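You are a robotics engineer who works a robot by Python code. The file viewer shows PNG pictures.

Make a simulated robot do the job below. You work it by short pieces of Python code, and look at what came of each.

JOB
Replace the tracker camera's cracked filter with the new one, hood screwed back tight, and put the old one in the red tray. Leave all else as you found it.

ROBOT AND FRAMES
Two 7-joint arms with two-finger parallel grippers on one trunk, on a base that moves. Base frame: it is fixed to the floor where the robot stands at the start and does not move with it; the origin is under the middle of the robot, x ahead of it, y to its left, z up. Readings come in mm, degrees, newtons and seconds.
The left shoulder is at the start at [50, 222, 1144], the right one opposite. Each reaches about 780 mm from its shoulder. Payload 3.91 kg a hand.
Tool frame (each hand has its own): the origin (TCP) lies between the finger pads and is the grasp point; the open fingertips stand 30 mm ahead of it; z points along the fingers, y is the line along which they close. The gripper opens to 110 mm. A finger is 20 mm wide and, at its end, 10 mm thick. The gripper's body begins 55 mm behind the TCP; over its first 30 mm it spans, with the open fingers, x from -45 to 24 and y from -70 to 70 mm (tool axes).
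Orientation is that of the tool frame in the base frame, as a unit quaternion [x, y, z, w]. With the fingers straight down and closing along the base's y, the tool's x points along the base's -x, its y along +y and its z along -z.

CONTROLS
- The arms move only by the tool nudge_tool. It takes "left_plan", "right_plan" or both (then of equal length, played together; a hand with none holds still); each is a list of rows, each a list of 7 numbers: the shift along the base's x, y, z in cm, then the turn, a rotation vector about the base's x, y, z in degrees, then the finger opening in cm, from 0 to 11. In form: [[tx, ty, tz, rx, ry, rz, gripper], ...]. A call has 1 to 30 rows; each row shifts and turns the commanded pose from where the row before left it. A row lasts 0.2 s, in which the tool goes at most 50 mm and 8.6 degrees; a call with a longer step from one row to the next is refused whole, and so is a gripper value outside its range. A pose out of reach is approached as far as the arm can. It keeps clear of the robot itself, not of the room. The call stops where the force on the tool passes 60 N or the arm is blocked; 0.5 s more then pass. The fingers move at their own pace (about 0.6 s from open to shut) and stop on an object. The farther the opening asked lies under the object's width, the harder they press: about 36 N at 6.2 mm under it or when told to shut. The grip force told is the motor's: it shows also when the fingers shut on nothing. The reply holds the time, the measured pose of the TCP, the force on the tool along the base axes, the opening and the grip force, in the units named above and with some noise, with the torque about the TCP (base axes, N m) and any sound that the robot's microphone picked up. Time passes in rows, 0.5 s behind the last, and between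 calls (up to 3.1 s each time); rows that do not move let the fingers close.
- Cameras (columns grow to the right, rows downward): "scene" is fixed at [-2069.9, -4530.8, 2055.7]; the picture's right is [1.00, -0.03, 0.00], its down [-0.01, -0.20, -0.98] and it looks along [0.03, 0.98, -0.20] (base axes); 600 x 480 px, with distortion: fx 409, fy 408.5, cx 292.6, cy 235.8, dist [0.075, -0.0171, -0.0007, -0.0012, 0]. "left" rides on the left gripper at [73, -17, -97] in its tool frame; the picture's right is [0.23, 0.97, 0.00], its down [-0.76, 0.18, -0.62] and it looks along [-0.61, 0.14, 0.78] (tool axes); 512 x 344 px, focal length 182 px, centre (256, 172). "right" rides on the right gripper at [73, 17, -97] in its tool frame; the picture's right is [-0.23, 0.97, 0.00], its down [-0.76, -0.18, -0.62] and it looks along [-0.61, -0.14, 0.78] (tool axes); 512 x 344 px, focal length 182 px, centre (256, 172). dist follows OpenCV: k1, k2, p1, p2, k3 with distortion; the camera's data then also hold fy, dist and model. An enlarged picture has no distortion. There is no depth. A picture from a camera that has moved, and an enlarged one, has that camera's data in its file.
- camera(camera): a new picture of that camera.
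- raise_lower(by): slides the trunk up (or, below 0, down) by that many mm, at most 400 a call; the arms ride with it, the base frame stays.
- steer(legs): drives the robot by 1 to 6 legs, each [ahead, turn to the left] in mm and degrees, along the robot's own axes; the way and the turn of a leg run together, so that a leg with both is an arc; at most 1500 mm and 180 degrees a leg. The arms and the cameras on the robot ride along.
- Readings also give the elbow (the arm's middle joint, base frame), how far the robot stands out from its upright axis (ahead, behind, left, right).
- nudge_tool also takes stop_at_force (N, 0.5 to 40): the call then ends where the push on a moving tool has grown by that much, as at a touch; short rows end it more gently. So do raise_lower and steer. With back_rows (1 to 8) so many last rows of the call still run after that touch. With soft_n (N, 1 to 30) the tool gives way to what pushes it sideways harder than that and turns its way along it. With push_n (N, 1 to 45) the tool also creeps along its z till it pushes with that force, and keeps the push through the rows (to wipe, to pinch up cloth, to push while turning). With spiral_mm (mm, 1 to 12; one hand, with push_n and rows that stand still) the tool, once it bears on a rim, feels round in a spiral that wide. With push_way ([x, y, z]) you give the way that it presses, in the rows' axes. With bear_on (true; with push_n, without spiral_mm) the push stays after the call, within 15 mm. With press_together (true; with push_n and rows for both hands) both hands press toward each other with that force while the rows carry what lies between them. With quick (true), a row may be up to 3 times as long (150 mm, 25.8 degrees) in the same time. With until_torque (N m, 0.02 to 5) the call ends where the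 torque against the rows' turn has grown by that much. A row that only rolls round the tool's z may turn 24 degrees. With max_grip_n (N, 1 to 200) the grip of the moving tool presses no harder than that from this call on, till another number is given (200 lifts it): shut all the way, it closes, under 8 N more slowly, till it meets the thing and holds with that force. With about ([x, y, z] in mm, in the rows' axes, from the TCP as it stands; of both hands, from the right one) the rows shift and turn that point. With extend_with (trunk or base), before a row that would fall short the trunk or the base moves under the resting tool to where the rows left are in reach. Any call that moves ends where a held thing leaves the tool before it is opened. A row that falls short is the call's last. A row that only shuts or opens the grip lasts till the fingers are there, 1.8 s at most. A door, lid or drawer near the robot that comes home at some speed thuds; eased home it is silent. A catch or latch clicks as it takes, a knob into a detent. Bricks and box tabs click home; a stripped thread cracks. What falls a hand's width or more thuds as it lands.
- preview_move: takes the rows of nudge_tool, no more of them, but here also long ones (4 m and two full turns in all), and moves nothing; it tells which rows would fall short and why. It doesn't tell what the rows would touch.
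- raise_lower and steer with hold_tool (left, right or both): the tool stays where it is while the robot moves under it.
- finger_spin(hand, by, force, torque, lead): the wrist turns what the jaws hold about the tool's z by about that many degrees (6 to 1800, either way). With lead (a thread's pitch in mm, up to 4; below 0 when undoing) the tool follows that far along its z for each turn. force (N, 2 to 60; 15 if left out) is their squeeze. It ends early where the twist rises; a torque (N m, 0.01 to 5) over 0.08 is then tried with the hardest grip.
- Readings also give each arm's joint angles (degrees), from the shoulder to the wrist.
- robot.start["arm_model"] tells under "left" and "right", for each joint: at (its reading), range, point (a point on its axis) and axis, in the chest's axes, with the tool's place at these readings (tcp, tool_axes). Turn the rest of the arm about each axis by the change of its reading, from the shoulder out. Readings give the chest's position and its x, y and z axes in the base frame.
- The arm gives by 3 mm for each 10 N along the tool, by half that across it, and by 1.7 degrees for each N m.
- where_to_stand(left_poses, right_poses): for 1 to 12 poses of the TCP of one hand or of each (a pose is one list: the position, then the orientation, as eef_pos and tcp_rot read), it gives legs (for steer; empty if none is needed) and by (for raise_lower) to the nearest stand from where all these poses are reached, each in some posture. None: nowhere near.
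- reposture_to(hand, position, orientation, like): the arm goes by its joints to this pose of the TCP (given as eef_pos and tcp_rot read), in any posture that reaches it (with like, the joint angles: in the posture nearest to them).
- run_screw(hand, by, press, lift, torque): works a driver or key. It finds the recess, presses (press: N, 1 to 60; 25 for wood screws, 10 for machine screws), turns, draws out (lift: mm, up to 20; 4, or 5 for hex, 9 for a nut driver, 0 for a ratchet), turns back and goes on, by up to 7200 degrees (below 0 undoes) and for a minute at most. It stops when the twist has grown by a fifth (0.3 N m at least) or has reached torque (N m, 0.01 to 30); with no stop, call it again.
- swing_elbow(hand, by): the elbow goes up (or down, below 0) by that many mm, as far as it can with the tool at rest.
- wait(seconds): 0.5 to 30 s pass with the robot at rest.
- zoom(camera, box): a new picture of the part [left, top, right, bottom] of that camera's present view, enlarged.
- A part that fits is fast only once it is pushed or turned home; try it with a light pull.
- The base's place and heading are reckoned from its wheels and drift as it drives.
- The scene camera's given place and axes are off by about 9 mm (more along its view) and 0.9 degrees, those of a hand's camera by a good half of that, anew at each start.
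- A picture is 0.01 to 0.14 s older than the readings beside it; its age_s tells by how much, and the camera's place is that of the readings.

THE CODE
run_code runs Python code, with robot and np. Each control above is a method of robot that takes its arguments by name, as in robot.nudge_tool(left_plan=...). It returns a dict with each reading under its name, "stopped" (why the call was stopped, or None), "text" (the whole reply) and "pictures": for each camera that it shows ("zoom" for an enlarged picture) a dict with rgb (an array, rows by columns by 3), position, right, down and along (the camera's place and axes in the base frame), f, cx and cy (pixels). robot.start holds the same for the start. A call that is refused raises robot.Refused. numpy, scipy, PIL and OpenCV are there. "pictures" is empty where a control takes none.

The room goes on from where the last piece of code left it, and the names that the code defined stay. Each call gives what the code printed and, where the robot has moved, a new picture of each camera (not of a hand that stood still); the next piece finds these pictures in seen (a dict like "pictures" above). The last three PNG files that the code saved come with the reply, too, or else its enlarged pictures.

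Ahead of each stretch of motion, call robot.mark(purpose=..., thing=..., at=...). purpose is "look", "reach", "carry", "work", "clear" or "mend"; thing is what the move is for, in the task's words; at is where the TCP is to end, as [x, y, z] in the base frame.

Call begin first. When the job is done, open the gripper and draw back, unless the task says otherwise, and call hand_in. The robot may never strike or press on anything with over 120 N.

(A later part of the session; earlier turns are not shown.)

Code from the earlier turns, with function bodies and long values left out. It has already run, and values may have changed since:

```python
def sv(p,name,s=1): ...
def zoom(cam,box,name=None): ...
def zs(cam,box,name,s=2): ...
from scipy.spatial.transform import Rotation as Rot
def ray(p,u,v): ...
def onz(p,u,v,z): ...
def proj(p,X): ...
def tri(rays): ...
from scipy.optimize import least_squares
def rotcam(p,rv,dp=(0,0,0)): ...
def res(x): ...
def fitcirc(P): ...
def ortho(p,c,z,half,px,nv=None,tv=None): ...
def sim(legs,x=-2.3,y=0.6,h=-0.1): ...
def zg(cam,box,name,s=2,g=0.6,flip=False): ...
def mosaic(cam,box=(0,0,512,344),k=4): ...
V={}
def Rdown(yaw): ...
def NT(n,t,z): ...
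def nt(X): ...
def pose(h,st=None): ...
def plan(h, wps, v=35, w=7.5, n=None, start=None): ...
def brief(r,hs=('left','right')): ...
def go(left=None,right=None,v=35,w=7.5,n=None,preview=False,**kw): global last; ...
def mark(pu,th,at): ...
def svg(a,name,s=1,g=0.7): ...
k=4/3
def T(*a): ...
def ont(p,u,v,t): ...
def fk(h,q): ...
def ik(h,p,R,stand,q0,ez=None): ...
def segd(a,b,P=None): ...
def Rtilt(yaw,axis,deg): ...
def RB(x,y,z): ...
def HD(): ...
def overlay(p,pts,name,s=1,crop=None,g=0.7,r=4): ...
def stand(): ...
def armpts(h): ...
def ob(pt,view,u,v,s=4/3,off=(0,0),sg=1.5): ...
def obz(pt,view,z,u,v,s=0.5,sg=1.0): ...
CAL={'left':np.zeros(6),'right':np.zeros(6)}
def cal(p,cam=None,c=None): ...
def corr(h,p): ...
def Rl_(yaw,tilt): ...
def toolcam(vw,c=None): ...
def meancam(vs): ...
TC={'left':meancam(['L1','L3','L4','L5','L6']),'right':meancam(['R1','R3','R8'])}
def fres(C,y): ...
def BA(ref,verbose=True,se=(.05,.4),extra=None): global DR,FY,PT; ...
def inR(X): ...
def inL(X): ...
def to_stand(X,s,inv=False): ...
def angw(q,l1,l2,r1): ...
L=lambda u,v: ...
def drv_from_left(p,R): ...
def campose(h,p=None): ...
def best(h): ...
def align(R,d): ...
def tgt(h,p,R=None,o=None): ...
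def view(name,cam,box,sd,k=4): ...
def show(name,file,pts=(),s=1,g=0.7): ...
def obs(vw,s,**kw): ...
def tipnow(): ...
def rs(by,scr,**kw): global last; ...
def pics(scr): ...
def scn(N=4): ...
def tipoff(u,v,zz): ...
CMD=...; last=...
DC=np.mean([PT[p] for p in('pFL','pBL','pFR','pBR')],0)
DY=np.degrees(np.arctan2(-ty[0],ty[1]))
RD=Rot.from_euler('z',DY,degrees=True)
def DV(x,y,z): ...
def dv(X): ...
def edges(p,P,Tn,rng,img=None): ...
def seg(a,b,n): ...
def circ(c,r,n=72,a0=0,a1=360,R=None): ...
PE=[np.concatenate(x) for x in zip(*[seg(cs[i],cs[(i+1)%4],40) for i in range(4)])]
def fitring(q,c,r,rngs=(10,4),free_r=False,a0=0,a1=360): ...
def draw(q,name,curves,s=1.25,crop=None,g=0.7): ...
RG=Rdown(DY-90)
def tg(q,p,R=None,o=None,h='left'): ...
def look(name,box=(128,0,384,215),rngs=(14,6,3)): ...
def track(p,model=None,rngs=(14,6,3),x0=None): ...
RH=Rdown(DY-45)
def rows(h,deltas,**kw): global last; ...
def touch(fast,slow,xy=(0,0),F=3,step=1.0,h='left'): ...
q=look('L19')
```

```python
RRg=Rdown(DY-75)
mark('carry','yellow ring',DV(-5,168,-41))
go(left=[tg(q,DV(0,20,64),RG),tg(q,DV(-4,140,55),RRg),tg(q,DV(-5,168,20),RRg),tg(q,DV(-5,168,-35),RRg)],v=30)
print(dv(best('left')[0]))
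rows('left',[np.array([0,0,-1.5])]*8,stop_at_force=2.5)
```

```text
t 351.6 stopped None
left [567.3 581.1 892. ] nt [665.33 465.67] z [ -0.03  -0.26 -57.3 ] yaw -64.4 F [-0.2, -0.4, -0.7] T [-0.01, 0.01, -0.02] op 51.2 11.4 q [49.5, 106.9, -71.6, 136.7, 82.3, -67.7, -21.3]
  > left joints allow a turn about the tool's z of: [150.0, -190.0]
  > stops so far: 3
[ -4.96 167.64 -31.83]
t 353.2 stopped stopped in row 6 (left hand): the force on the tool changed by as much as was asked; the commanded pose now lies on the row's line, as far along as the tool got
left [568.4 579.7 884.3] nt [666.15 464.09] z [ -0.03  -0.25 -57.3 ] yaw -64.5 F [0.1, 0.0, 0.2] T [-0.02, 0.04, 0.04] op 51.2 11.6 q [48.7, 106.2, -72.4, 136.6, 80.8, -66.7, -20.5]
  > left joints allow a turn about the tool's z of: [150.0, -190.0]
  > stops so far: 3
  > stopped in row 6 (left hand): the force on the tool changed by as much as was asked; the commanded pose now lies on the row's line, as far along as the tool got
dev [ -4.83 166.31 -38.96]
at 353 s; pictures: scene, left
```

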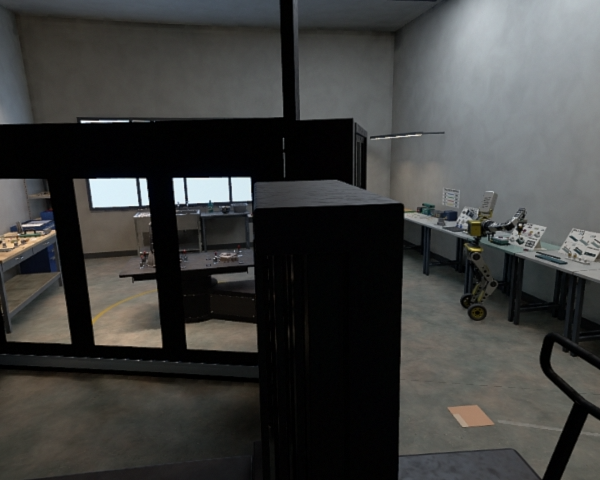

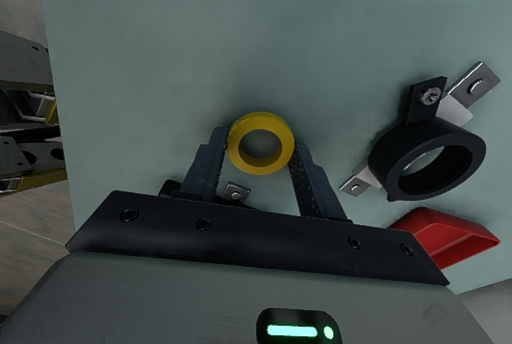

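```python
RING_SET=best('left')
mark('clear','yellow ring',DV(-5,166,20))
go(left=[(None,None,66)],n=1)
view('L20','left',(192,86,320,215),4);qq=cal(V['L20']);c,Rc=campose('left')
for zz in(-22.4,):print(dv(c));fitring(qq,c+[0,0,zz],16.85,free_r=True,a0=10,a1=170)
mark('reach','cracked filter',DV(0,0,33))
go(left=[tgt('left',DV(-5,166,20),RRg),tgt('left',DV(-4,140,56),RRg),tgt('left',DV(0,15,62),RG),tgt('left',DV(0,0,50),RG)],v=32)
q=look('L21')
for zz in(13,14):fitring(q,DV(0,0,zz),26,free_r=True,a0=190,a1=350);fitring(q,DV(0,0,zz),20,free_r=True,a0=10,a1=170)
draw(q,'a.png',[PE[0]])
```

```text
t 353.7 stopped None
left [568.1 578.7 884.6] nt [665.67 463.16] z [ -0.03  -0.25 -57.3 ] yaw -64.5 F [-0.4, -0.6, 0.4] T [0.0, -0.02, -0.01] op 66.2 0.0 q [48.8, 106.0, -72.3, 136.4, 80.9, -66.8, -20.5]
  > left joints allow a turn about the tool's z of: [150.0, -190.0]
  > stops so far: 3
[ -4.61 166.89 -39.68]
ring [ -5.91 168.26 -62.08] r 16.85 inl 91
t 356.0 stopped None
left [602.6 416.8 975.1] nt [669.51 297.67] z [ -0.03   0.32 -57.3 ] yaw -79.4 F [0.3, -0.1, -0.3] T [0.02, 0.01, -0.01] op 66.2 0.0 q [63.5, 63.6, -55.4, 137.6, 90.0, -105.9, 1.0]
  > left joints allow a turn about the tool's z of: [170.0, -170.0]
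  > stops so far: 3
track [0.01 0.   0.07 0.75 0.3  0.8 ] inl 136 rms 0.3 TCP dev [-1.54  0.93 52.3 ] read [-0.61  0.3  51.68] z [0.24 0.58] yaw -90.09
ring [ 0.02 -0.46 13.  ] r 26.04 inl 91
ring [ 0.2  -1.15 13.  ] r 20.4 inl 91
ring [-0.14  0.06 14.  ] r 25.84 inl 91
ring [ 0.04 -0.6  14.  ] r 20.24 inl 91
at 356 s; pictures: scene, left, a.png
```

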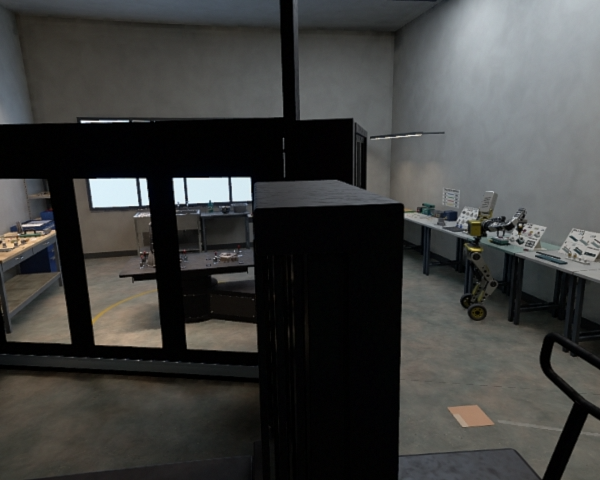

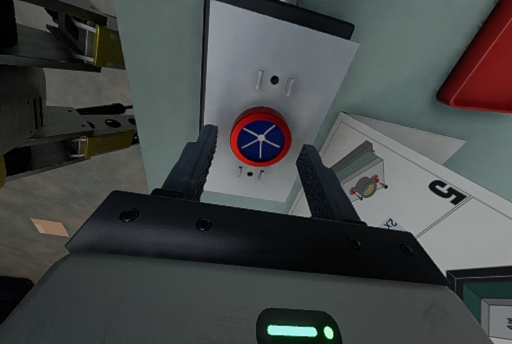

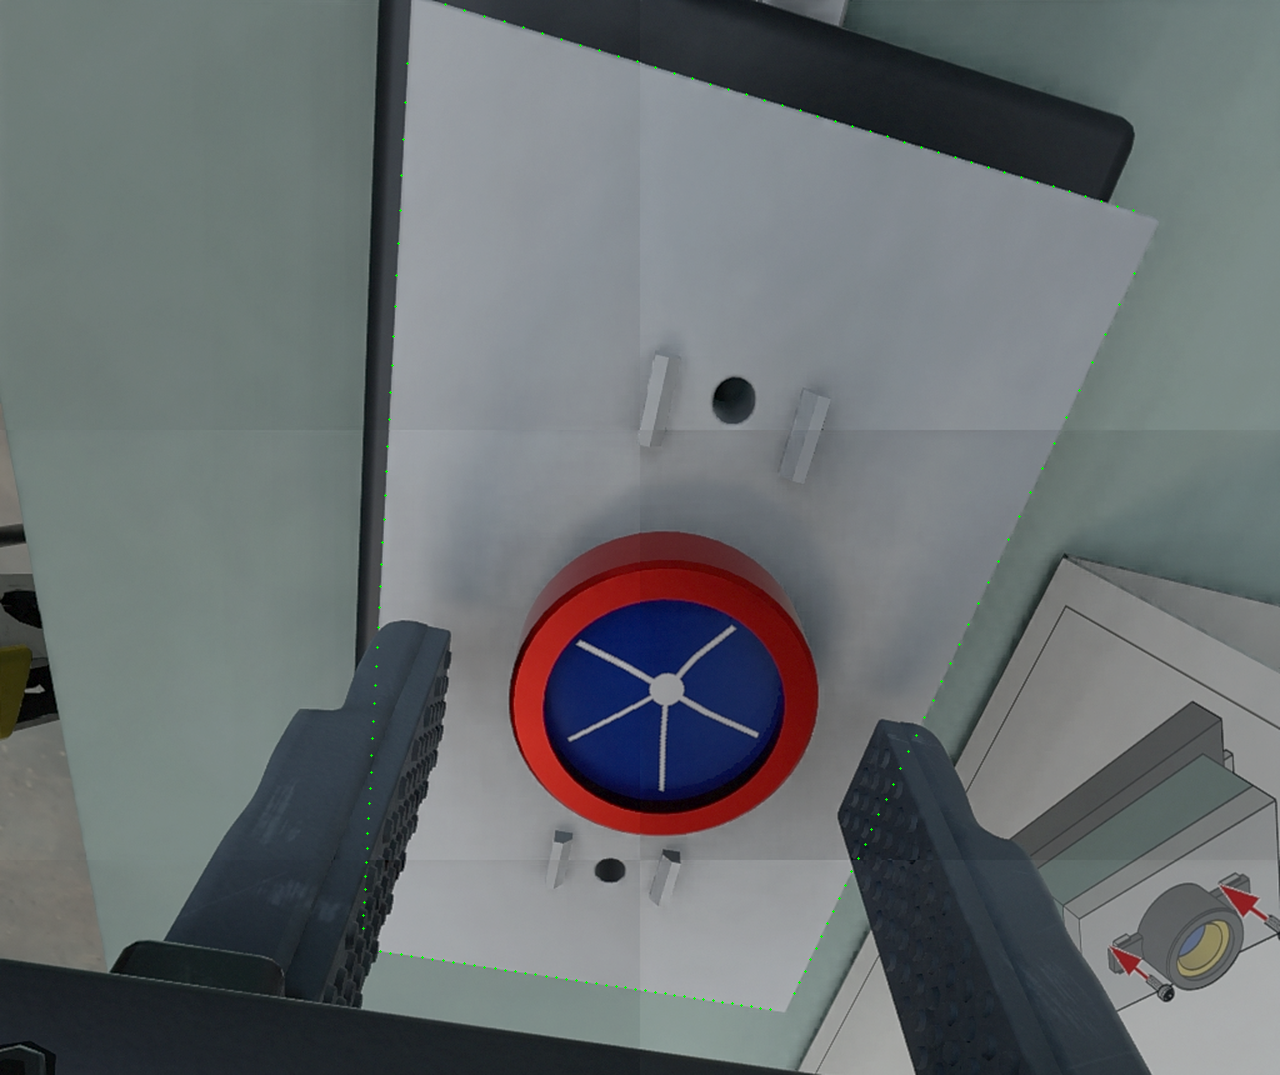

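```python
go(left=[(CMD['left'][0]+RD.apply([0.5,-0.8,-18.5]),None,61)],n=2)
q=look('L22');e=dv(q['tcp'][0])
if abs(e[0])>0.6: go(left=[(CMD['left'][0]+RD.apply([-e[0],0,0]),None,None)],n=1)
go(left=[(None,None,0)],n=1,max_grip_n=14)
q=look('L23');FIL_Q=q
mark('carry','cracked filter',DV(245,120,-40))
go(left=[(CMD['left'][0]+[0,0,16],None,None)],n=3,stop_at_force=6)
q=look('L24');draw(q,'a.png',[PE[0]]);zg('scene',[493,228,517,246],'c.png')
q3=cal(V['L3']);print([dv(to_stand(onz(q3,u*k,v*k,872),1,True)) for u,v in[(957,173),(1137,200),(1045,403),(900,390)]])
```

```text
t 356.7 stopped None
left [602.1 418.4 955.3] nt [669.31 299.34] z [ -0.16  -0.01 -57.3 ] yaw -79.6 F [-0.1, 0.3, -0.3] T [0.02, 0.0, 0.03] op 60.8 0.0 q [60.2, 64.8, -57.0, 137.9, 86.0, -102.8, -0.5]
  > left joints allow a turn about the tool's z of: [170.0, -170.0]
  > stops so far: 3
track [-0.01 -0.    0.04  0.06 -1.54  0.  ] inl 88 rms 0.24 TCP dev [-1.18 -0.59 32.57] read [-0.8   1.97 31.88] z [-0.05  0.22] yaw -90.1
t 357.1 stopped None
left [603.8 417.3 956.7] nt [670.78 297.94] z [ -0.16  -0.01 -57.3 ] yaw -79.6 F [0.6, -0.9, 1.2] T [0.02, -0.03, -0.01] op 60.8 0.1 q [60.4, 64.7, -56.9, 137.5, 86.1, -102.9, -0.8]
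  > left joints allow a turn about the tool's z of: [170.0, -170.0]
  > stops so far: 3
t 358.2 stopped None
left [603.9 417.3 956.7] nt [670.88 297.92] z [ -0.16  -0.01 -57.3 ] yaw -79.6 F [-0.2, -0.1, -0.2] T [-0.01, 0.01, 0.02] op 51.3 13.4 q [60.4, 64.6, -56.9, 137.5, 86.1, -103.0, -0.8]
  > left joints allow a turn about the tool's z of: [170.0, -170.0]
  > stops so far: 3
track [-0.   -0.    0.05  1.07  0.19  1.53] inl 103 rms 0.28 TCP dev [ 1.19  1.67 34.57] read [ 0.76  0.56 33.28] z [-0.05  0.24] yaw -90.09
t 359.4 stopped None
left [604.1 416.2 972. ] nt [670.87 296.8 ] z [ -0.16  -0.01 -57.3 ] yaw -79.6 F [-0.2, -0.5, -0.4] T [-0.01, -0.04, -0.01] op 51.2 14.0 q [62.7, 63.7, -55.3, 137.4, 89.3, -105.2, 0.4]
  > left joints allow a turn about the tool's z of: [170.0, -170.0]
  > stops so far: 3
track [ 0.    0.    0.08  0.39 -0.05 -0.79] inl 123 rms 0.27 TCP dev [ 0.11 -0.02 48.14] read [ 0.76 -0.56 48.58] z [0.07 0.2 ] yaw -90.07
[array([181.71, 182.06, -51.42]), array([287.89, 193.81, -51.42]), array([305.1 ,  67.35, -51.42]), array([200.01,  53.07, -51.42])]
at 359 s; pictures: scene, left, a.png, c.png
```

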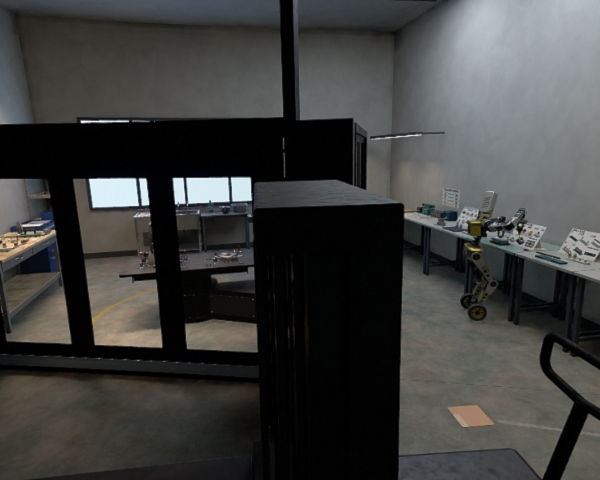

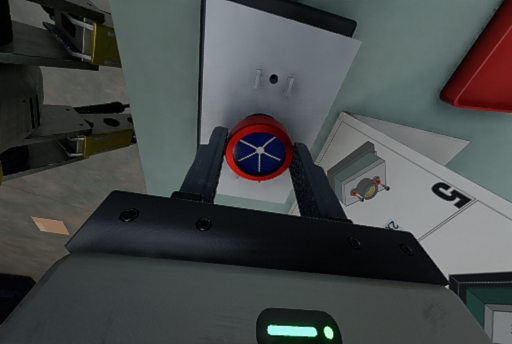

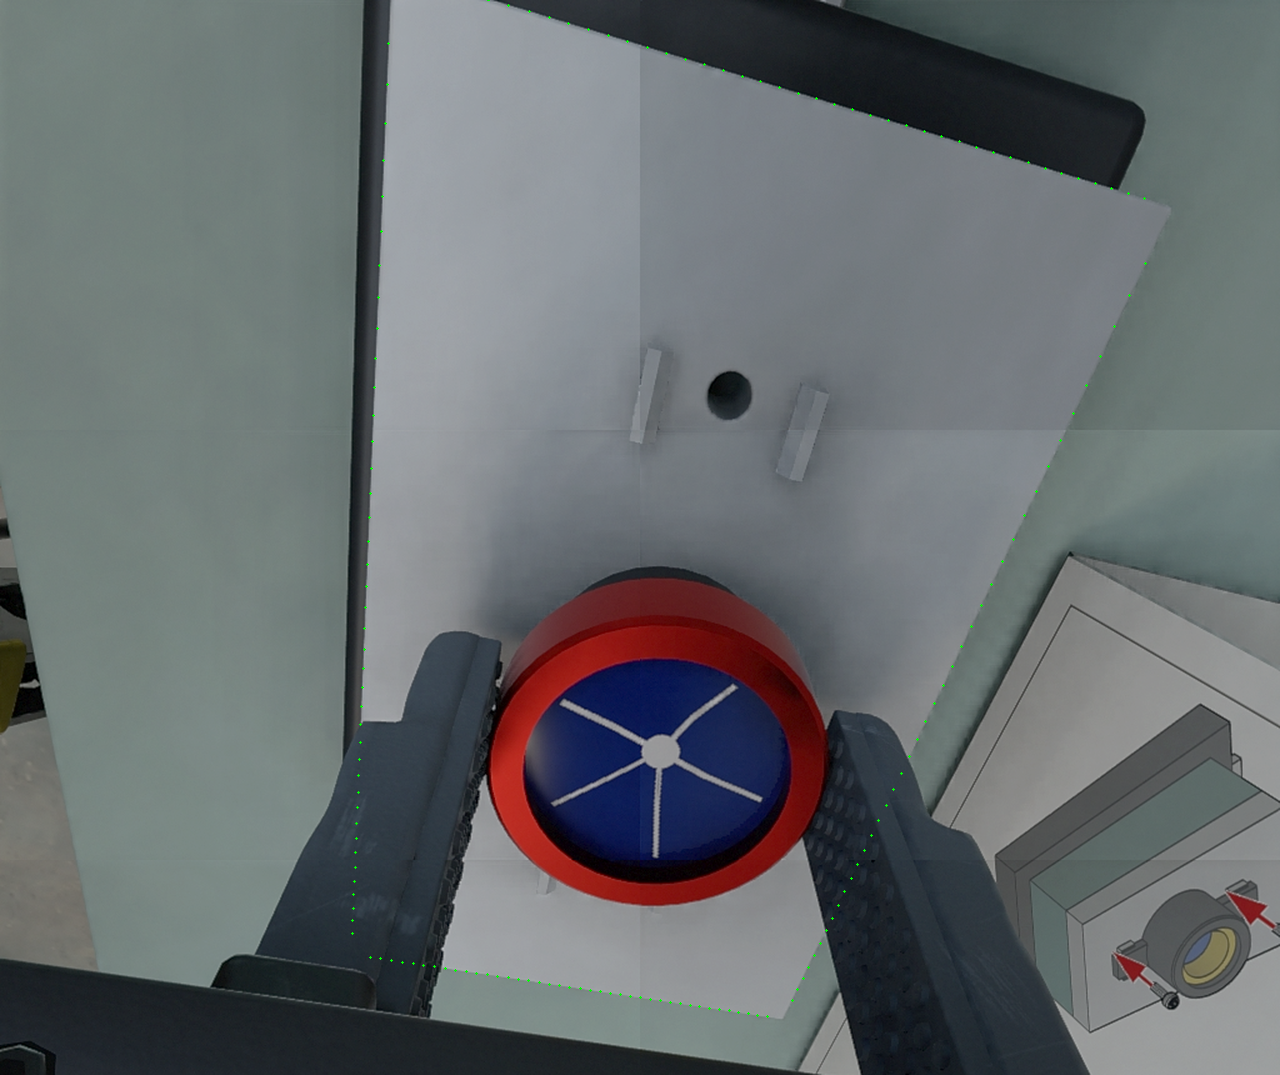

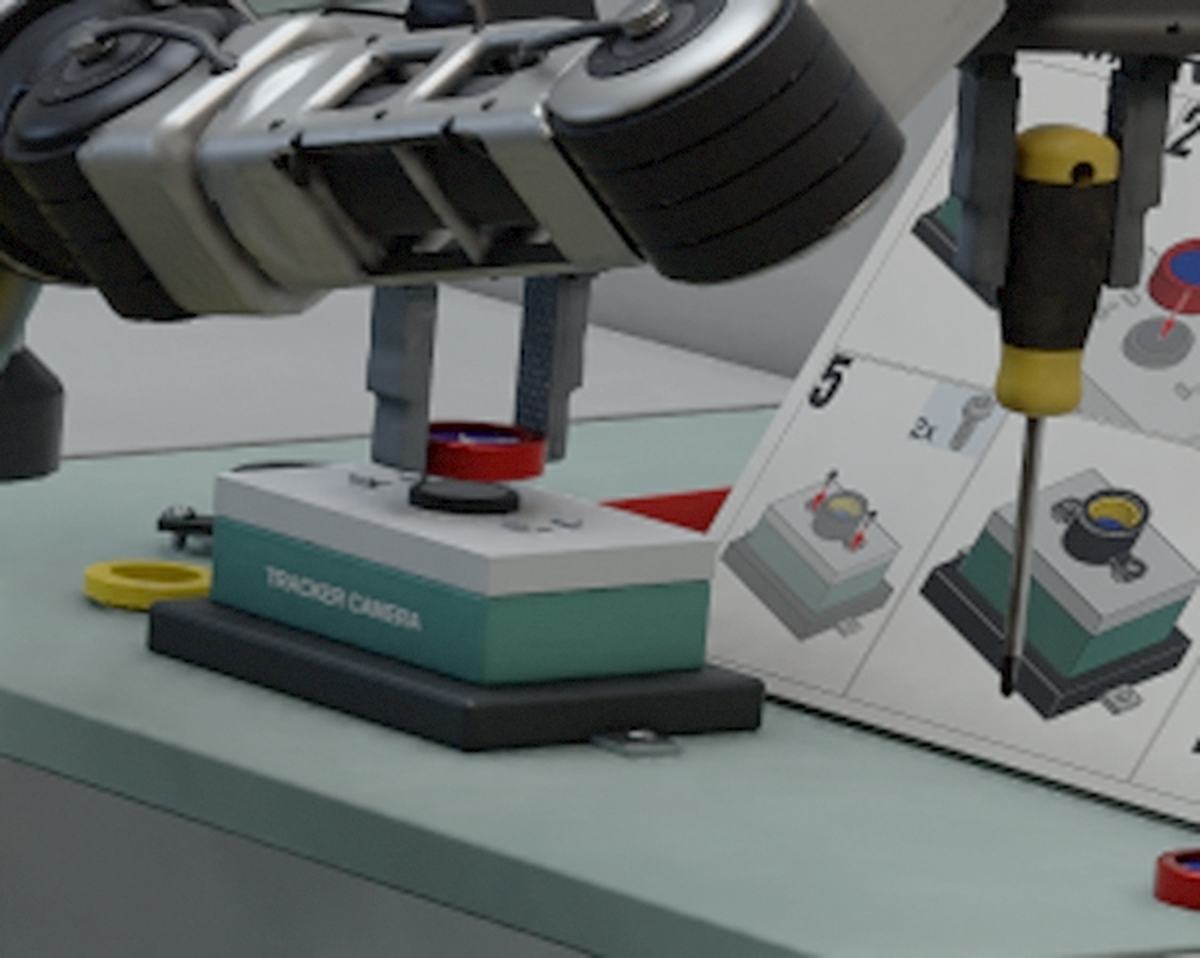

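```python
RT=Rdown(DY-20)
go(left=[tg(q,DV(6,12,62),Rdown(DY-86)),tg(q,DV(80,105,62),Rdown(DY-55)),tg(q,DV(215,132,45),RT),tg(q,DV(242,132,15),RT),tg(q,DV(242,132,-8),RT)],v=32)
print(dv(best('left')[0]))
view('L25','left',(128,0,384,215),4);q=cal(V['L25']);b,_=best('left');b=dv(b)
draw(q,'a.png',[circ(DV(b[0],b[1],-73),26)[0],circ(DV(b[0],b[1],-52),46)[0]])
```

```text
t 362.4 stopped None
left [819.3 591.8 915.4] nt [914.93 429.39] z [  0.49   0.3  -57.3 ] yaw -9.6 F [-0.2, 0.3, -0.5] T [-0.01, -0.01, 0.02] op 51.2 13.6 q [62.4, 61.3, -56.2, 77.6, 75.0, -95.7, 12.1]
  > left joints allow a turn about the tool's z of: [180.0, -160.0]
  > stops so far: 3
[244.63 131.58  -7.92]
at 362 s; pictures: scene, left, a.png
```

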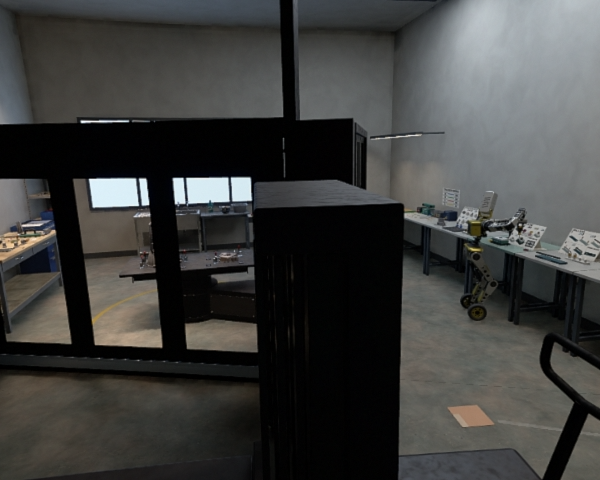

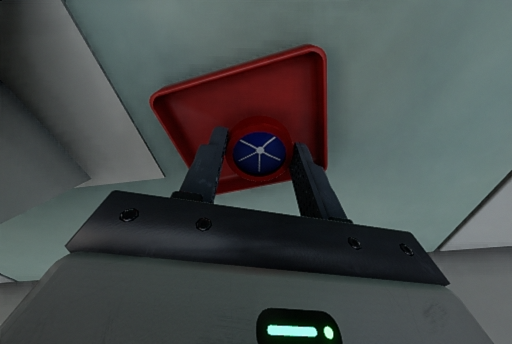

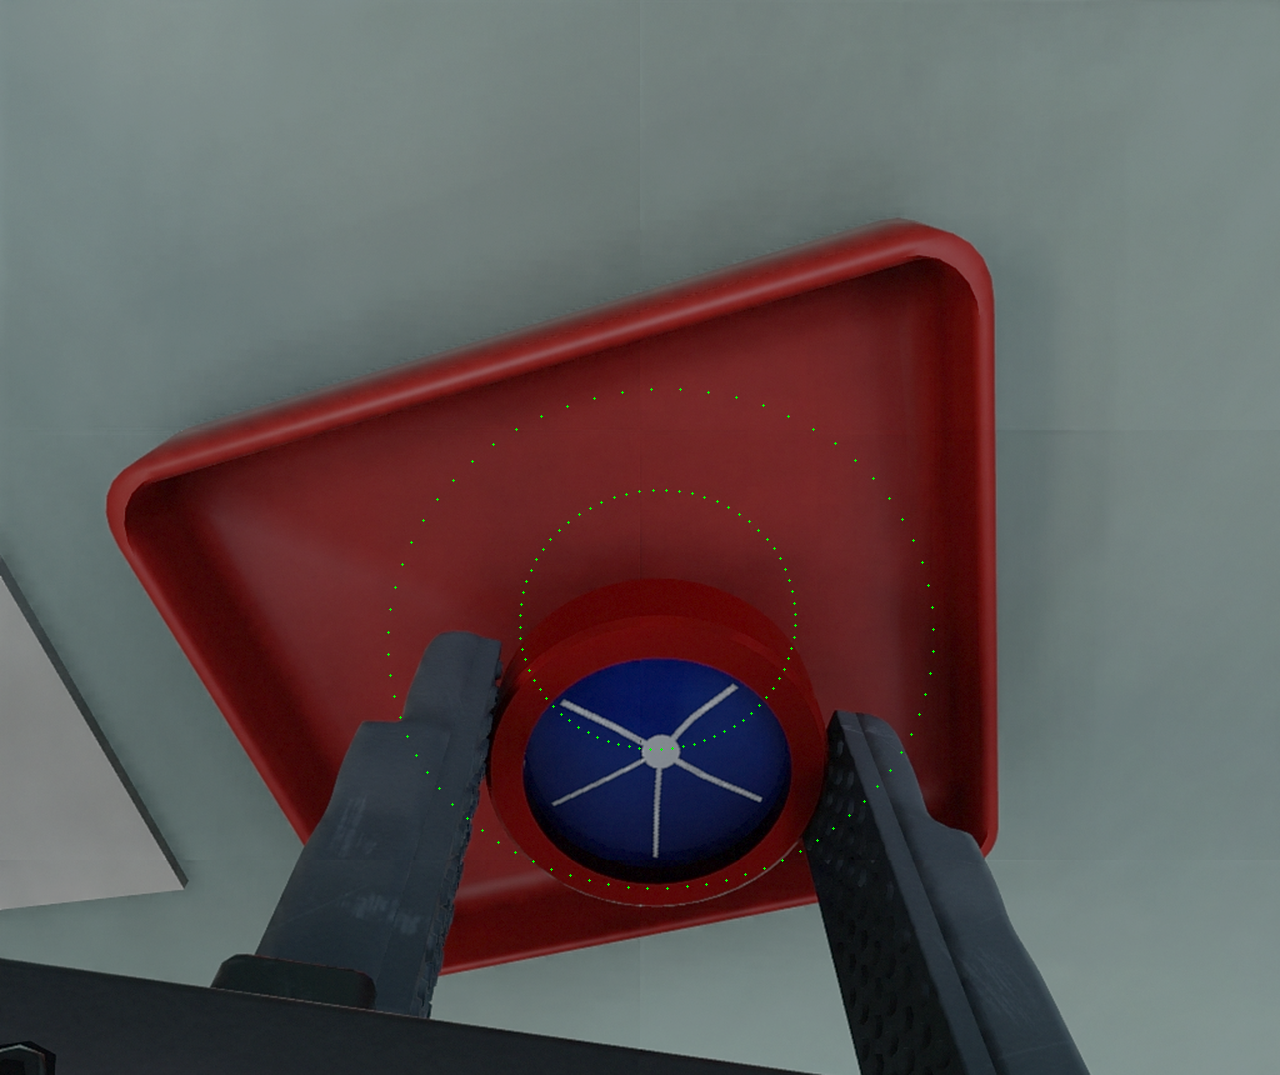

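```python
go(left=[(CMD['left'][0]+RD.apply([-1,-5,-24]),None,None)],n=3)
rows('left',[np.array([0,0,-1.5])]*9,stop_at_force=3)
q8=cal(V['R8'],c=CAL['right']+V['R8']['E']);c8,_=fitring(q8,onz(q8,512+378,423,DC[2]-62),26,a0=-80,a1=80);NF=to_stand(c8,2,True);print(dv(NF))
```

```text
t 363.4 stopped None
left [817.6 585.3 892.2] nt [912.05 423.32] z [  0.49   0.3  -57.3 ] yaw -9.6 F [0.1, 0.0, 0.8] T [-0.03, -0.01, 0.0] op 51.2 13.8 q [59.8, 60.5, -56.7, 77.5, 74.2, -92.8, 12.7]
  > left joints allow a turn about the tool's z of: [180.0, -160.0]
  > stops so far: 3
t 365.2 stopped stopped in row 7 (left hand): the force on the tool changed by as much as was asked; the commanded pose now lies on the row's line, as far along as the tool got
left [817.3 585.  884.8] nt [911.7  423.08] z [  0.49   0.3  -57.3 ] yaw -9.6 F [0.0, 0.1, 0.7] T [-0.04, 0.01, 0.01] op 51.2 13.6 q [59.0, 60.4, -56.7, 77.4, 74.1, -92.0, 12.6]
  > left joints allow a turn about the tool's z of: [180.0, -160.0]
  > stops so far: 3
  > stopped in row 7 (left hand): the force on the tool changed by as much as was asked; the commanded pose now lies on the row's line, as far along as the tool got
dev [241.9  126.22 -37.73]
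ring [  42.67 -369.01  -62.  ] r 26.0 inl 91
[  41.4  -368.95  -62.  ]
at 365 s; pictures: scene, left
```

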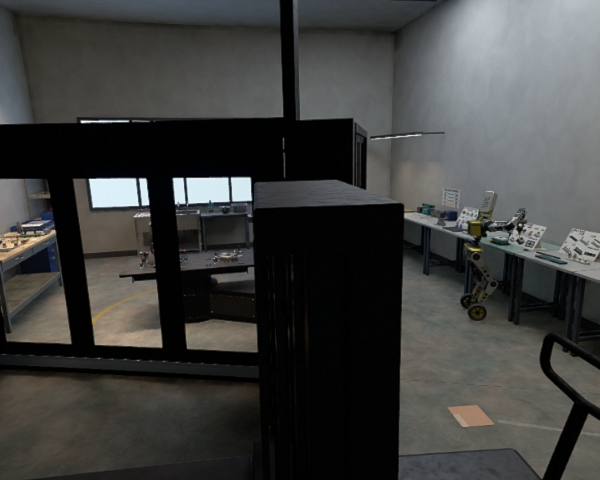

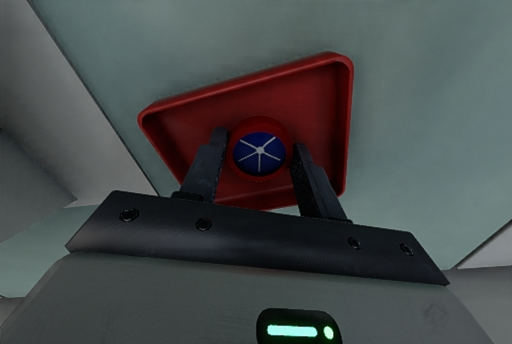

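```python
mark('clear','cracked filter',DV(240,128,15))
go(left=[(None,None,64)],n=1)
w=[tgt('left',DV(241,128,12),RT),tgt('left',DV(205,132,50),RT),tgt('left',DV(75,105,66),Rdown(DY-55)),tgt('left',DV(30,-10,66),RG,68),tgt('left',DV(30,-130,60),RG),tgt('left',DV(40,-345,10),RG),tgt('left',DV(41,-369,-15),RG)]
pv=robot.preview_move(left_plan=plan('left',w,42)[0])['text'];print(pv)
if pv.startswith('every row'):
    mark('reach','new filter',DV(41,-369,-42))
    go(left=w,v=42)
    view('L26','left',(128,0,384,215),4);q=cal(V['L26']);c,Rc=campose('left');print(dv(c))
    draw(q,'a.png',[circ(NF,26)[0]])
```

```text
t 365.8 stopped None
left [817.3 585.1 884.8] nt [911.72 423.18] z [  0.36   0.2  -57.3 ] yaw -9.5 F [0.2, 0.1, -0.1] T [0.0, -0.02, -0.04] op 64.1 0.1 q [59.0, 60.4, -56.7, 77.4, 74.1, -92.0, 12.6]
  > left joints allow a turn about the tool's z of: [180.0, -160.0]
  > stops so far: 3
every row is in reach
t 370.7 stopped None
left [713.5  63.3 908.5] nt [712.85 -70.27] z [ -0.25   0.06 -57.3 ] yaw -79.1 F [0.0, -0.5, 0.4] T [-0.02, 0.02, -0.01] op 67.3 0.1 q [80.2, -9.2, -83.9, 58.0, 78.1, -91.5, -2.7]
  > left joints allow a turn about the tool's z of: [170.0, -180.0]
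  > stops so far: 3
[  42.33 -368.22  -15.68]
at 371 s; pictures: scene, left, a.png
```

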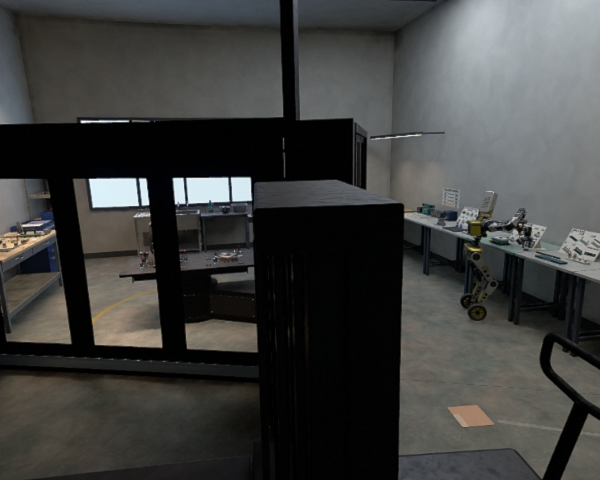

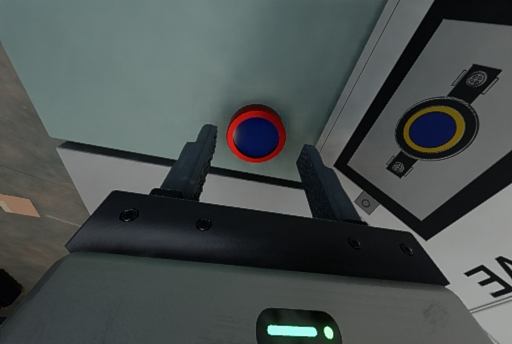

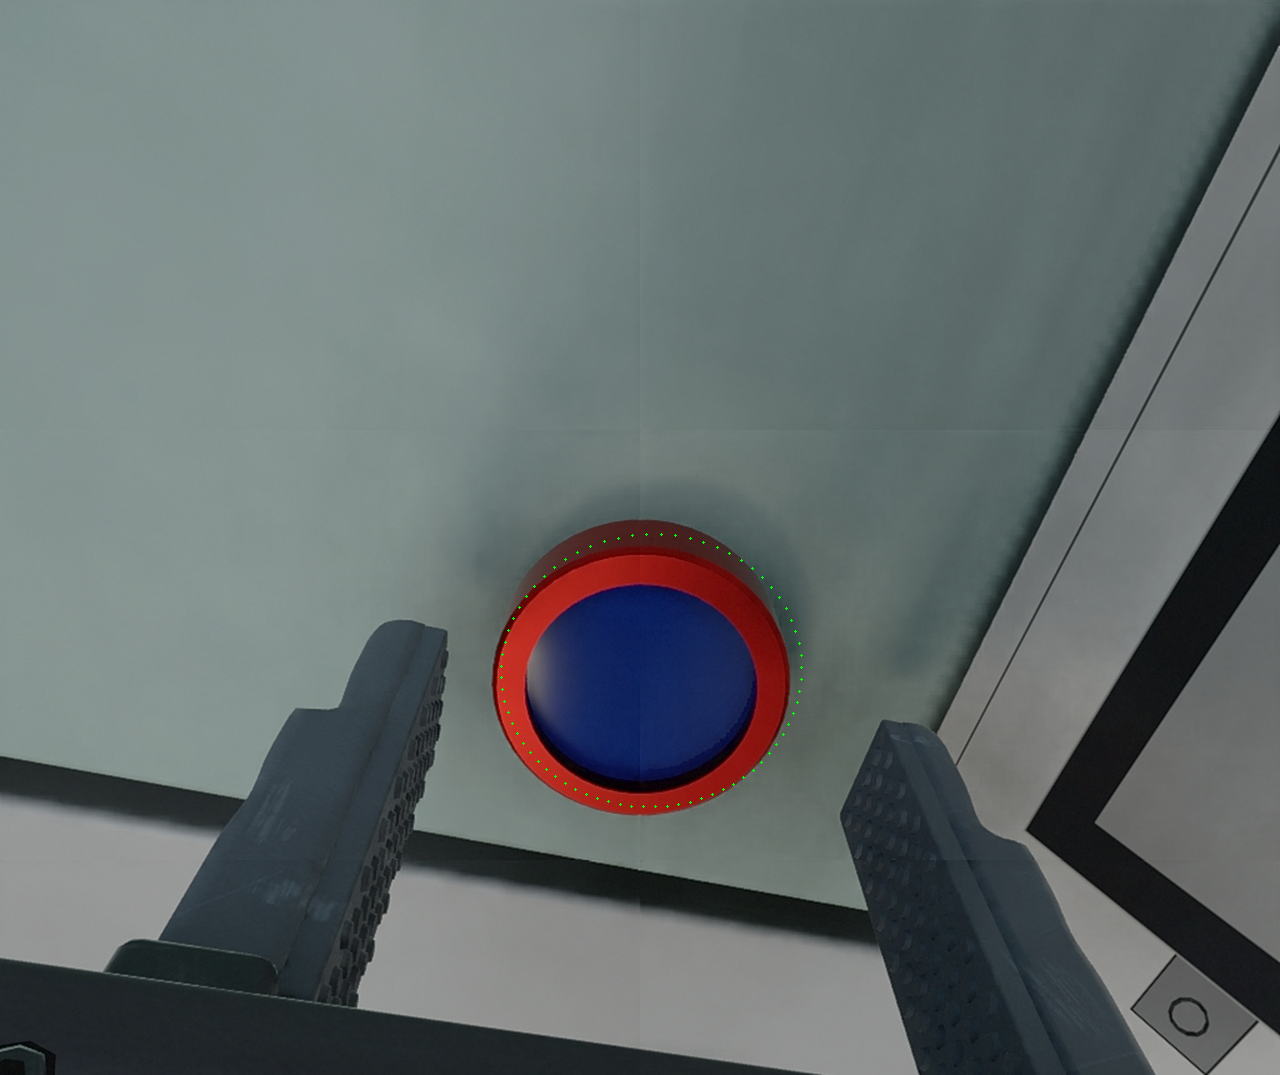

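```python
def tcam(name):
    q=cal(TC[V[name]['cam']]);q.update({a:V[name][a] for a in('rgb','f','cx','cy','box','k')});return q
I3=Rot.identity()
# models in tool axes (z down), arcs measured from tool +x (camera side)
MOD={'fil':[(20.24,0,-75,75),(20.24,0,130,230),(26,1,95,265)],
     'ring':[(16.85,0,-75,75),(16.85,0,110,250),(26,1.7,95,265)],
     'hood':[(21.85,0,-70,70),(29.55,0.3,110,160),(29.55,0.3,200,250)]}
def fitobj(name,kind,c0,rngs=(16,8,4,3),file=None):
    q=tcam(name);x=np.array(c0,float)
    m=lambda x:[np.concatenate(a) for a in zip(*[circ(x+[0,0,dz],r,40,a0,a1,I3) for r,dz,a0,a1 in MOD[kind]])]
    for rng in rngs:
        e,N,ok=edges(q,*m(x),rng)
        rr=least_squares(lambda x:((proj(q,m(x)[0][ok])-e[ok])*N[ok]).sum(1),x,loss='cauchy',f_scale=rng/5);x=rr.x
    print(name,kind,'in tool',x,'inl',(abs(rr.fun)<1).sum(),'of',len(ok))
    if file:draw(q,file,[m(x)[0]])
    return x
for nm,c0 in(('L21',[-1.5,1.5,38]),('L23',[-1.5,0,20.5])):
    x=fitobj(nm,'fil',c0,(6,4,3));qq=track(V[nm]);print(' dev',dv(qq['tcp'][0]+qq['tcp'][1].apply(x)))
x=fitobj('L26','fil',[-3,-2.5,46],(8,4,3))
b,Rb=best('left')
go(left=[(CMD['left'][0]+Rb.apply(x-[0,0,20.3]),None,61)],n=3)
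view('L27','left',(192,86,320,215),4);x=fitobj('L27','fil',[0,0,20.3],(12,6,3),'a.png')
```

```text
L21 fil in tool [-1.77  1.35 38.  ] inl 120 of 120
track [0.01 0.   0.07 0.75 0.3  0.8 ] inl 136 rms 0.3 TCP dev [-1.54  0.93 52.3 ] read [-0.61  0.3  51.68] z [0.24 0.58] yaw -90.09
 dev [-0.03 -0.46 14.29]
L23 fil in tool [-2.48 -0.02 18.74] inl 117 of 120
track [-0.   -0.    0.05  1.07  0.19  1.53] inl 103 rms 0.28 TCP dev [ 1.19  1.67 34.57] read [ 0.76  0.56 33.28] z [-0.05  0.24] yaw -90.09
 dev [ 1.15 -0.72 15.82]
L26 fil in tool [-3.11 -2.16 45.36] inl 120 of 120
t 371.7 stopped None
left [711.4  58.6 882.7] nt [709.91 -74.5 ] z [ -0.16  -0.02 -57.3 ] yaw -79.1 F [0.2, -0.5, -0.1] T [0.01, 0.02, -0.03] op 61.0 0.0 q [77.6, -10.2, -85.2, 56.4, 76.2, -89.1, -3.0]
  > left joints allow a turn about the tool's z of: [170.0, -180.0]
  > stops so far: 3
L27 fil in tool [ 0.48  1.18 20.78] inl 120 of 120
at 372 s; pictures: scene, left, a.png
```

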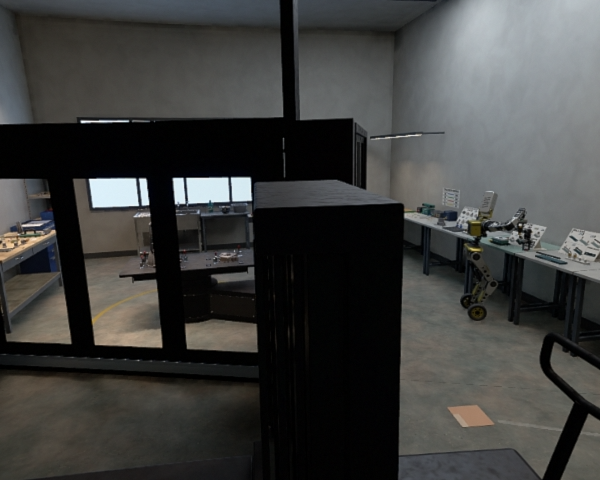

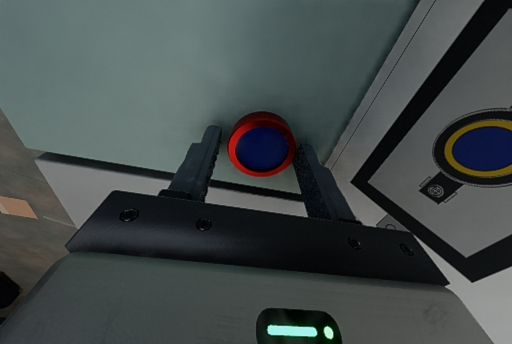

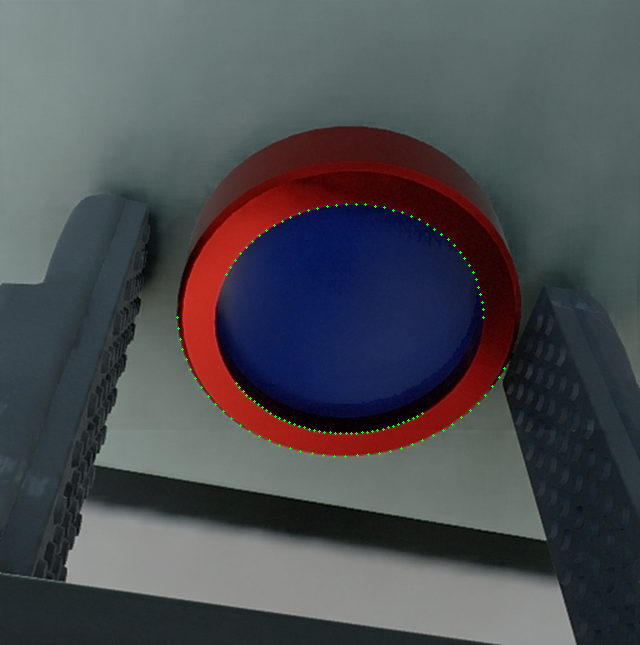

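```python
go(left=[(None,None,0)],n=1,max_grip_n=14)
if 48<last['left_opening']<54:
    mark('carry','new filter',DV(0,0,35))
    go(left=[tgt('left',DV(39,-370,-15),RG),tgt('left',DV(30,-300,30),RG),tgt('left',DV(10,-130,62),RG),tgt('left',DV(0,-10,62),RG),tgt('left',DV(0,0,47),RG)],v=35)
    q=look('L28');x=fitobj('L28','fil',[0.4,0,20.5],(8,4,3),'a.png');print(' dev',dv(q['tcp'][0]+q['tcp'][1].apply(x)))
    zg('scene',[493,228,517,246],'c.png')
```

```text
t 372.7 stopped None
left [711.5  58.6 882.6] nt [710.01 -74.52] z [ -0.16  -0.02 -57.3 ] yaw -79.1 F [0.5, 0.2, -0.2] T [-0.04, 0.0, 0.01] op 50.6 13.4 q [77.6, -10.2, -85.2, 56.4, 76.2, -89.0, -3.0]
  > left joints allow a turn about the tool's z of: [170.0, -180.0]
  > stops so far: 3
t 376.0 stopped None
left [601.  416.3 971.8] nt [667.84 297.48] z [ -0.1    0.24 -57.3 ] yaw -79.8 F [-0.3, -0.3, 0.4] T [-0.02, -0.01, 0.02] op 50.6 13.3 q [80.2, 66.7, -74.8, 137.8, 92.1, -97.3, 1.0]
  > left joints allow a turn about the tool's z of: [170.0, -170.0]
  > stops so far: 3
track [ 0.    0.    0.05 -0.67  1.09 -0.52] inl 123 rms 0.22 TCP dev [-2.46 -0.87 48.04] read [-2.27  0.11 48.38] z [0.   0.47] yaw -90.25
L28 fil in tool [ 0.02  0.01 20.43] inl 114 of 120
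 dev [-2.45 -0.68 27.6 ]
at 376 s; pictures: scene, left, a.png, c.png
```

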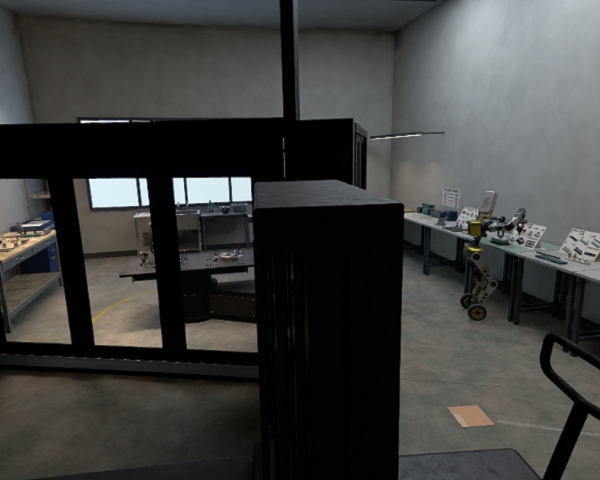

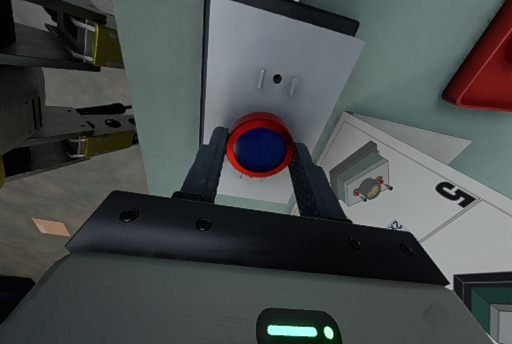

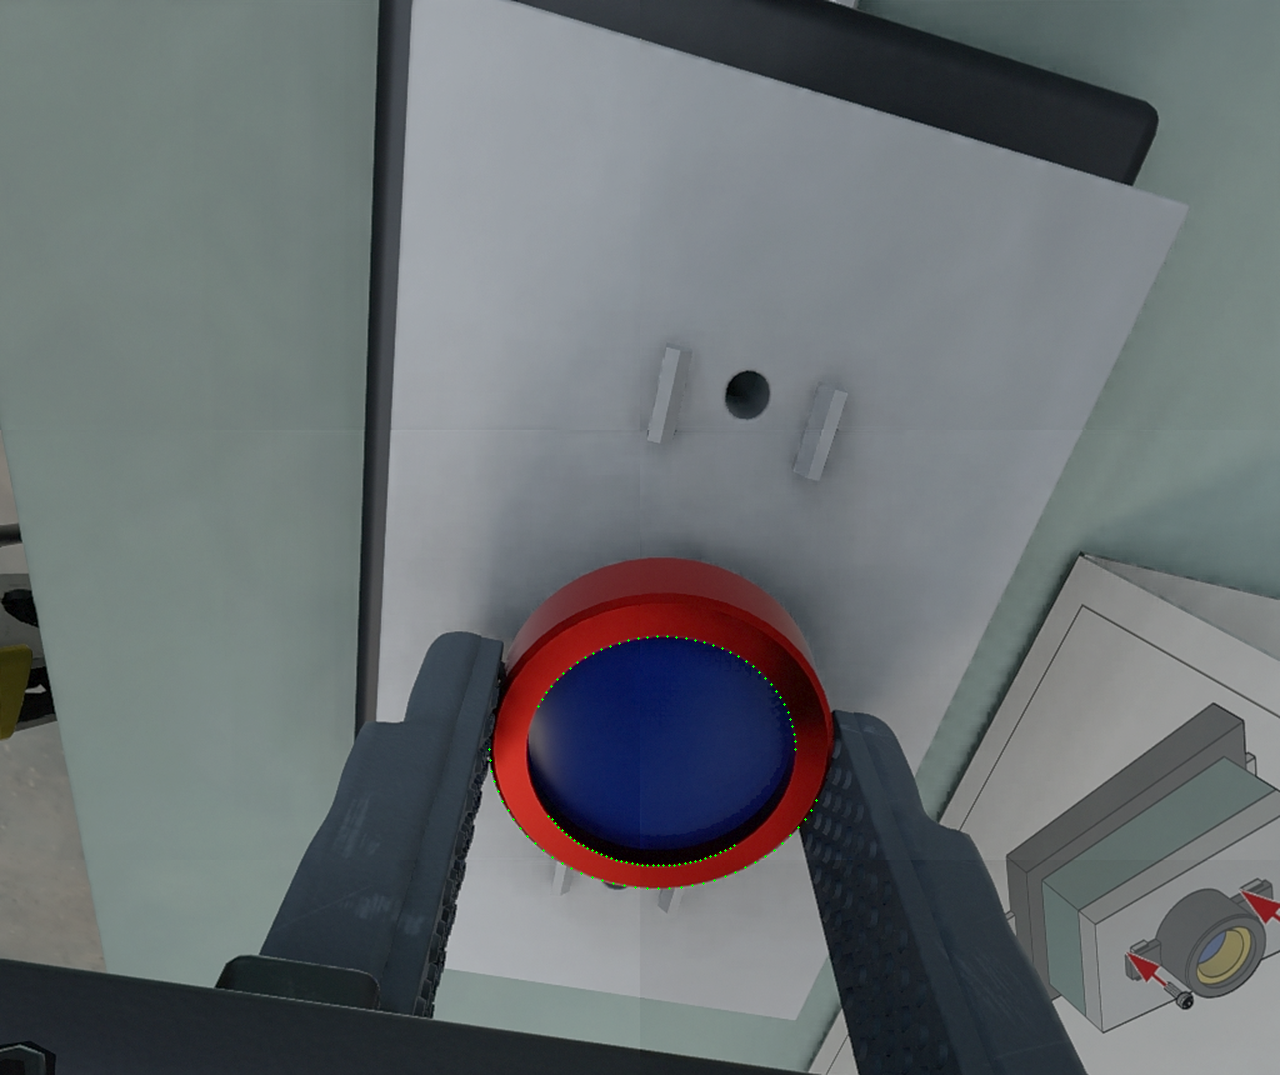

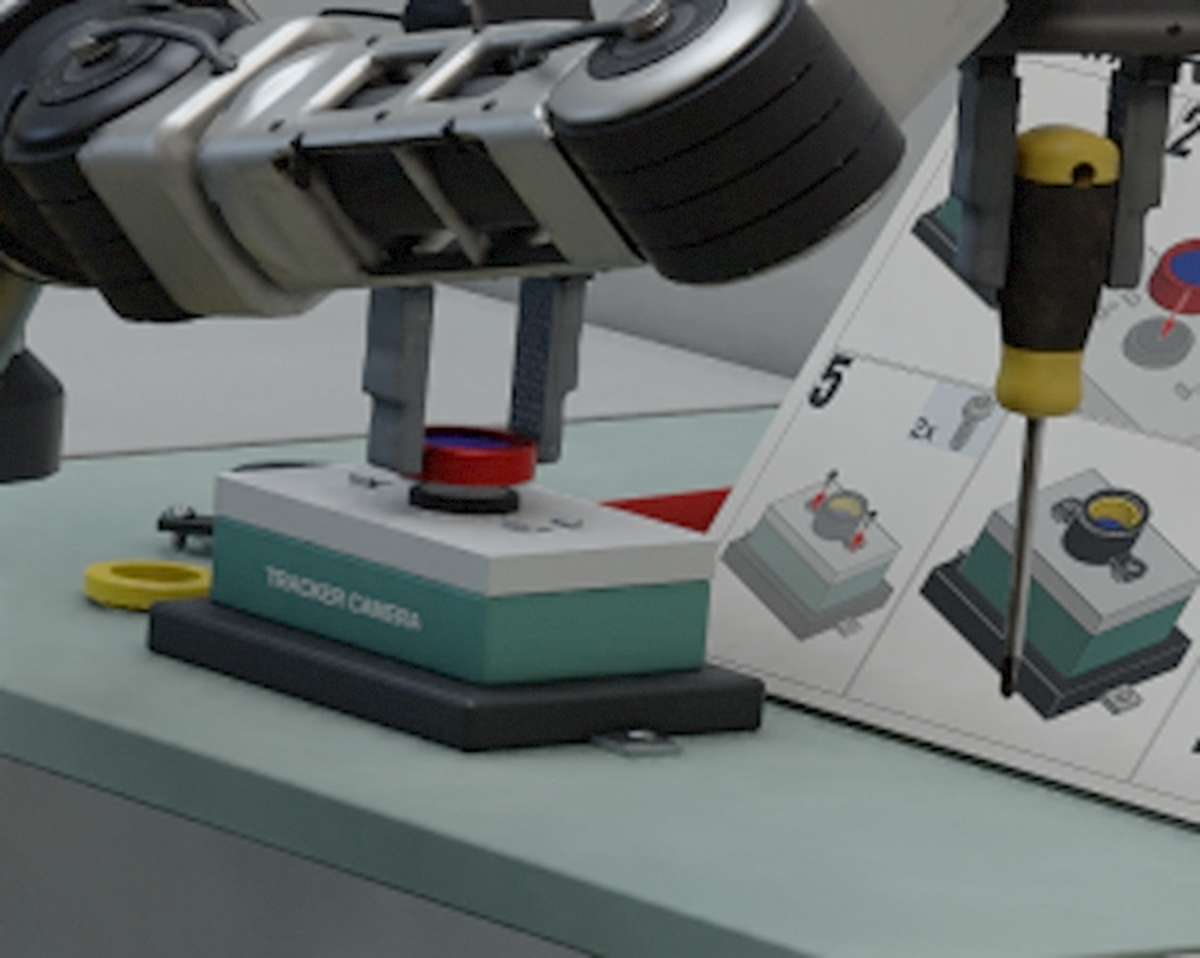

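```python
def objdev(name,kind,c0,file='a.png'):
    q=look(name);x=fitobj(name,kind,c0,(8,4,3),file);d=dv(q['tcp'][0]+q['tcp'][1].apply(x));print(' dev',d);return q,x,d
rows('left',[RD.apply([1.1,0.25,-2.5])]*2)
q,x,d=objdev('L29','fil',x)
if np.hypot(d[0],d[1]+0.2)<0.9:
    rows('left',[RD.apply([-d[0]*0.5,-(d[1]+0.2)*0.5,-1.5])]+[np.array([0,0,-1.4])]*8,stop_at_force=4)
    q,x,d=objdev('L30','fil',x)
zg('scene',[493,228,517,246],'c.png');
```

```text
t 376.7 stopped None
left [604.5 415.2 966. ] nt [671.08 295.75] z [ -0.1    0.24 -57.3 ] yaw -79.8 F [-0.7, -0.3, 0.1] T [0.04, 0.03, -0.02] op 50.6 13.5 q [79.4, 66.9, -75.3, 137.3, 90.9, -96.6, 0.2]
  > left joints allow a turn about the tool's z of: [170.0, -170.0]
  > stops so far: 3
dev [ 0.46 -1.22 41.9 ]
track [ 0.01 -0.    0.05  0.56  0.04  2.76] inl 126 rms 0.25 TCP dev [ 0.58 -0.51 43.71] read [ 0.97 -1.62 42.58] z [-0.03  0.4 ] yaw -90.24
L29 fil in tool [ 0.02  0.   20.43] inl 115 of 120
 dev [ 0.57 -0.35 23.28]
t 378.6 stopped stopped in row 7 (left hand): the force on the tool changed by as much as was asked; the commanded pose now lies on the row's line, as far along as the tool got
left [604.4 415.5 959.8] nt [671.04 296.06] z [ -0.22  -0.26 -57.3 ] yaw -80.0 F [-0.2, -3.0, -1.4] T [-0.07, 0.02, -0.04] op 50.6 13.3 q [78.2, 67.4, -75.8, 137.4, 89.7, -95.4, -0.6]
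  > left joints allow a turn about the tool's z of: [170.0, -170.0]
  > stops so far: 3
  > stopped in row 7 (left hand): the force on the tool changed by as much as was asked; the commanded pose now lies on the row's line, as far along as the tool got
dev [ 0.98 -1.16 36.36]
track [ 0.    0.01  0.09 -1.74  0.52 -3.27] inl 93 rms 0.23 TCP dev [-0.49  0.19 32.82] read [ 0.92 -1.31 36.38] z [-0.15  0.02] yaw -90.48
L30 fil in tool [ 0.05 -0.   20.39] inl 115 of 120
 dev [-0.55  0.25 12.43]
at 379 s; pictures: scene, left, a.png, c.png
```

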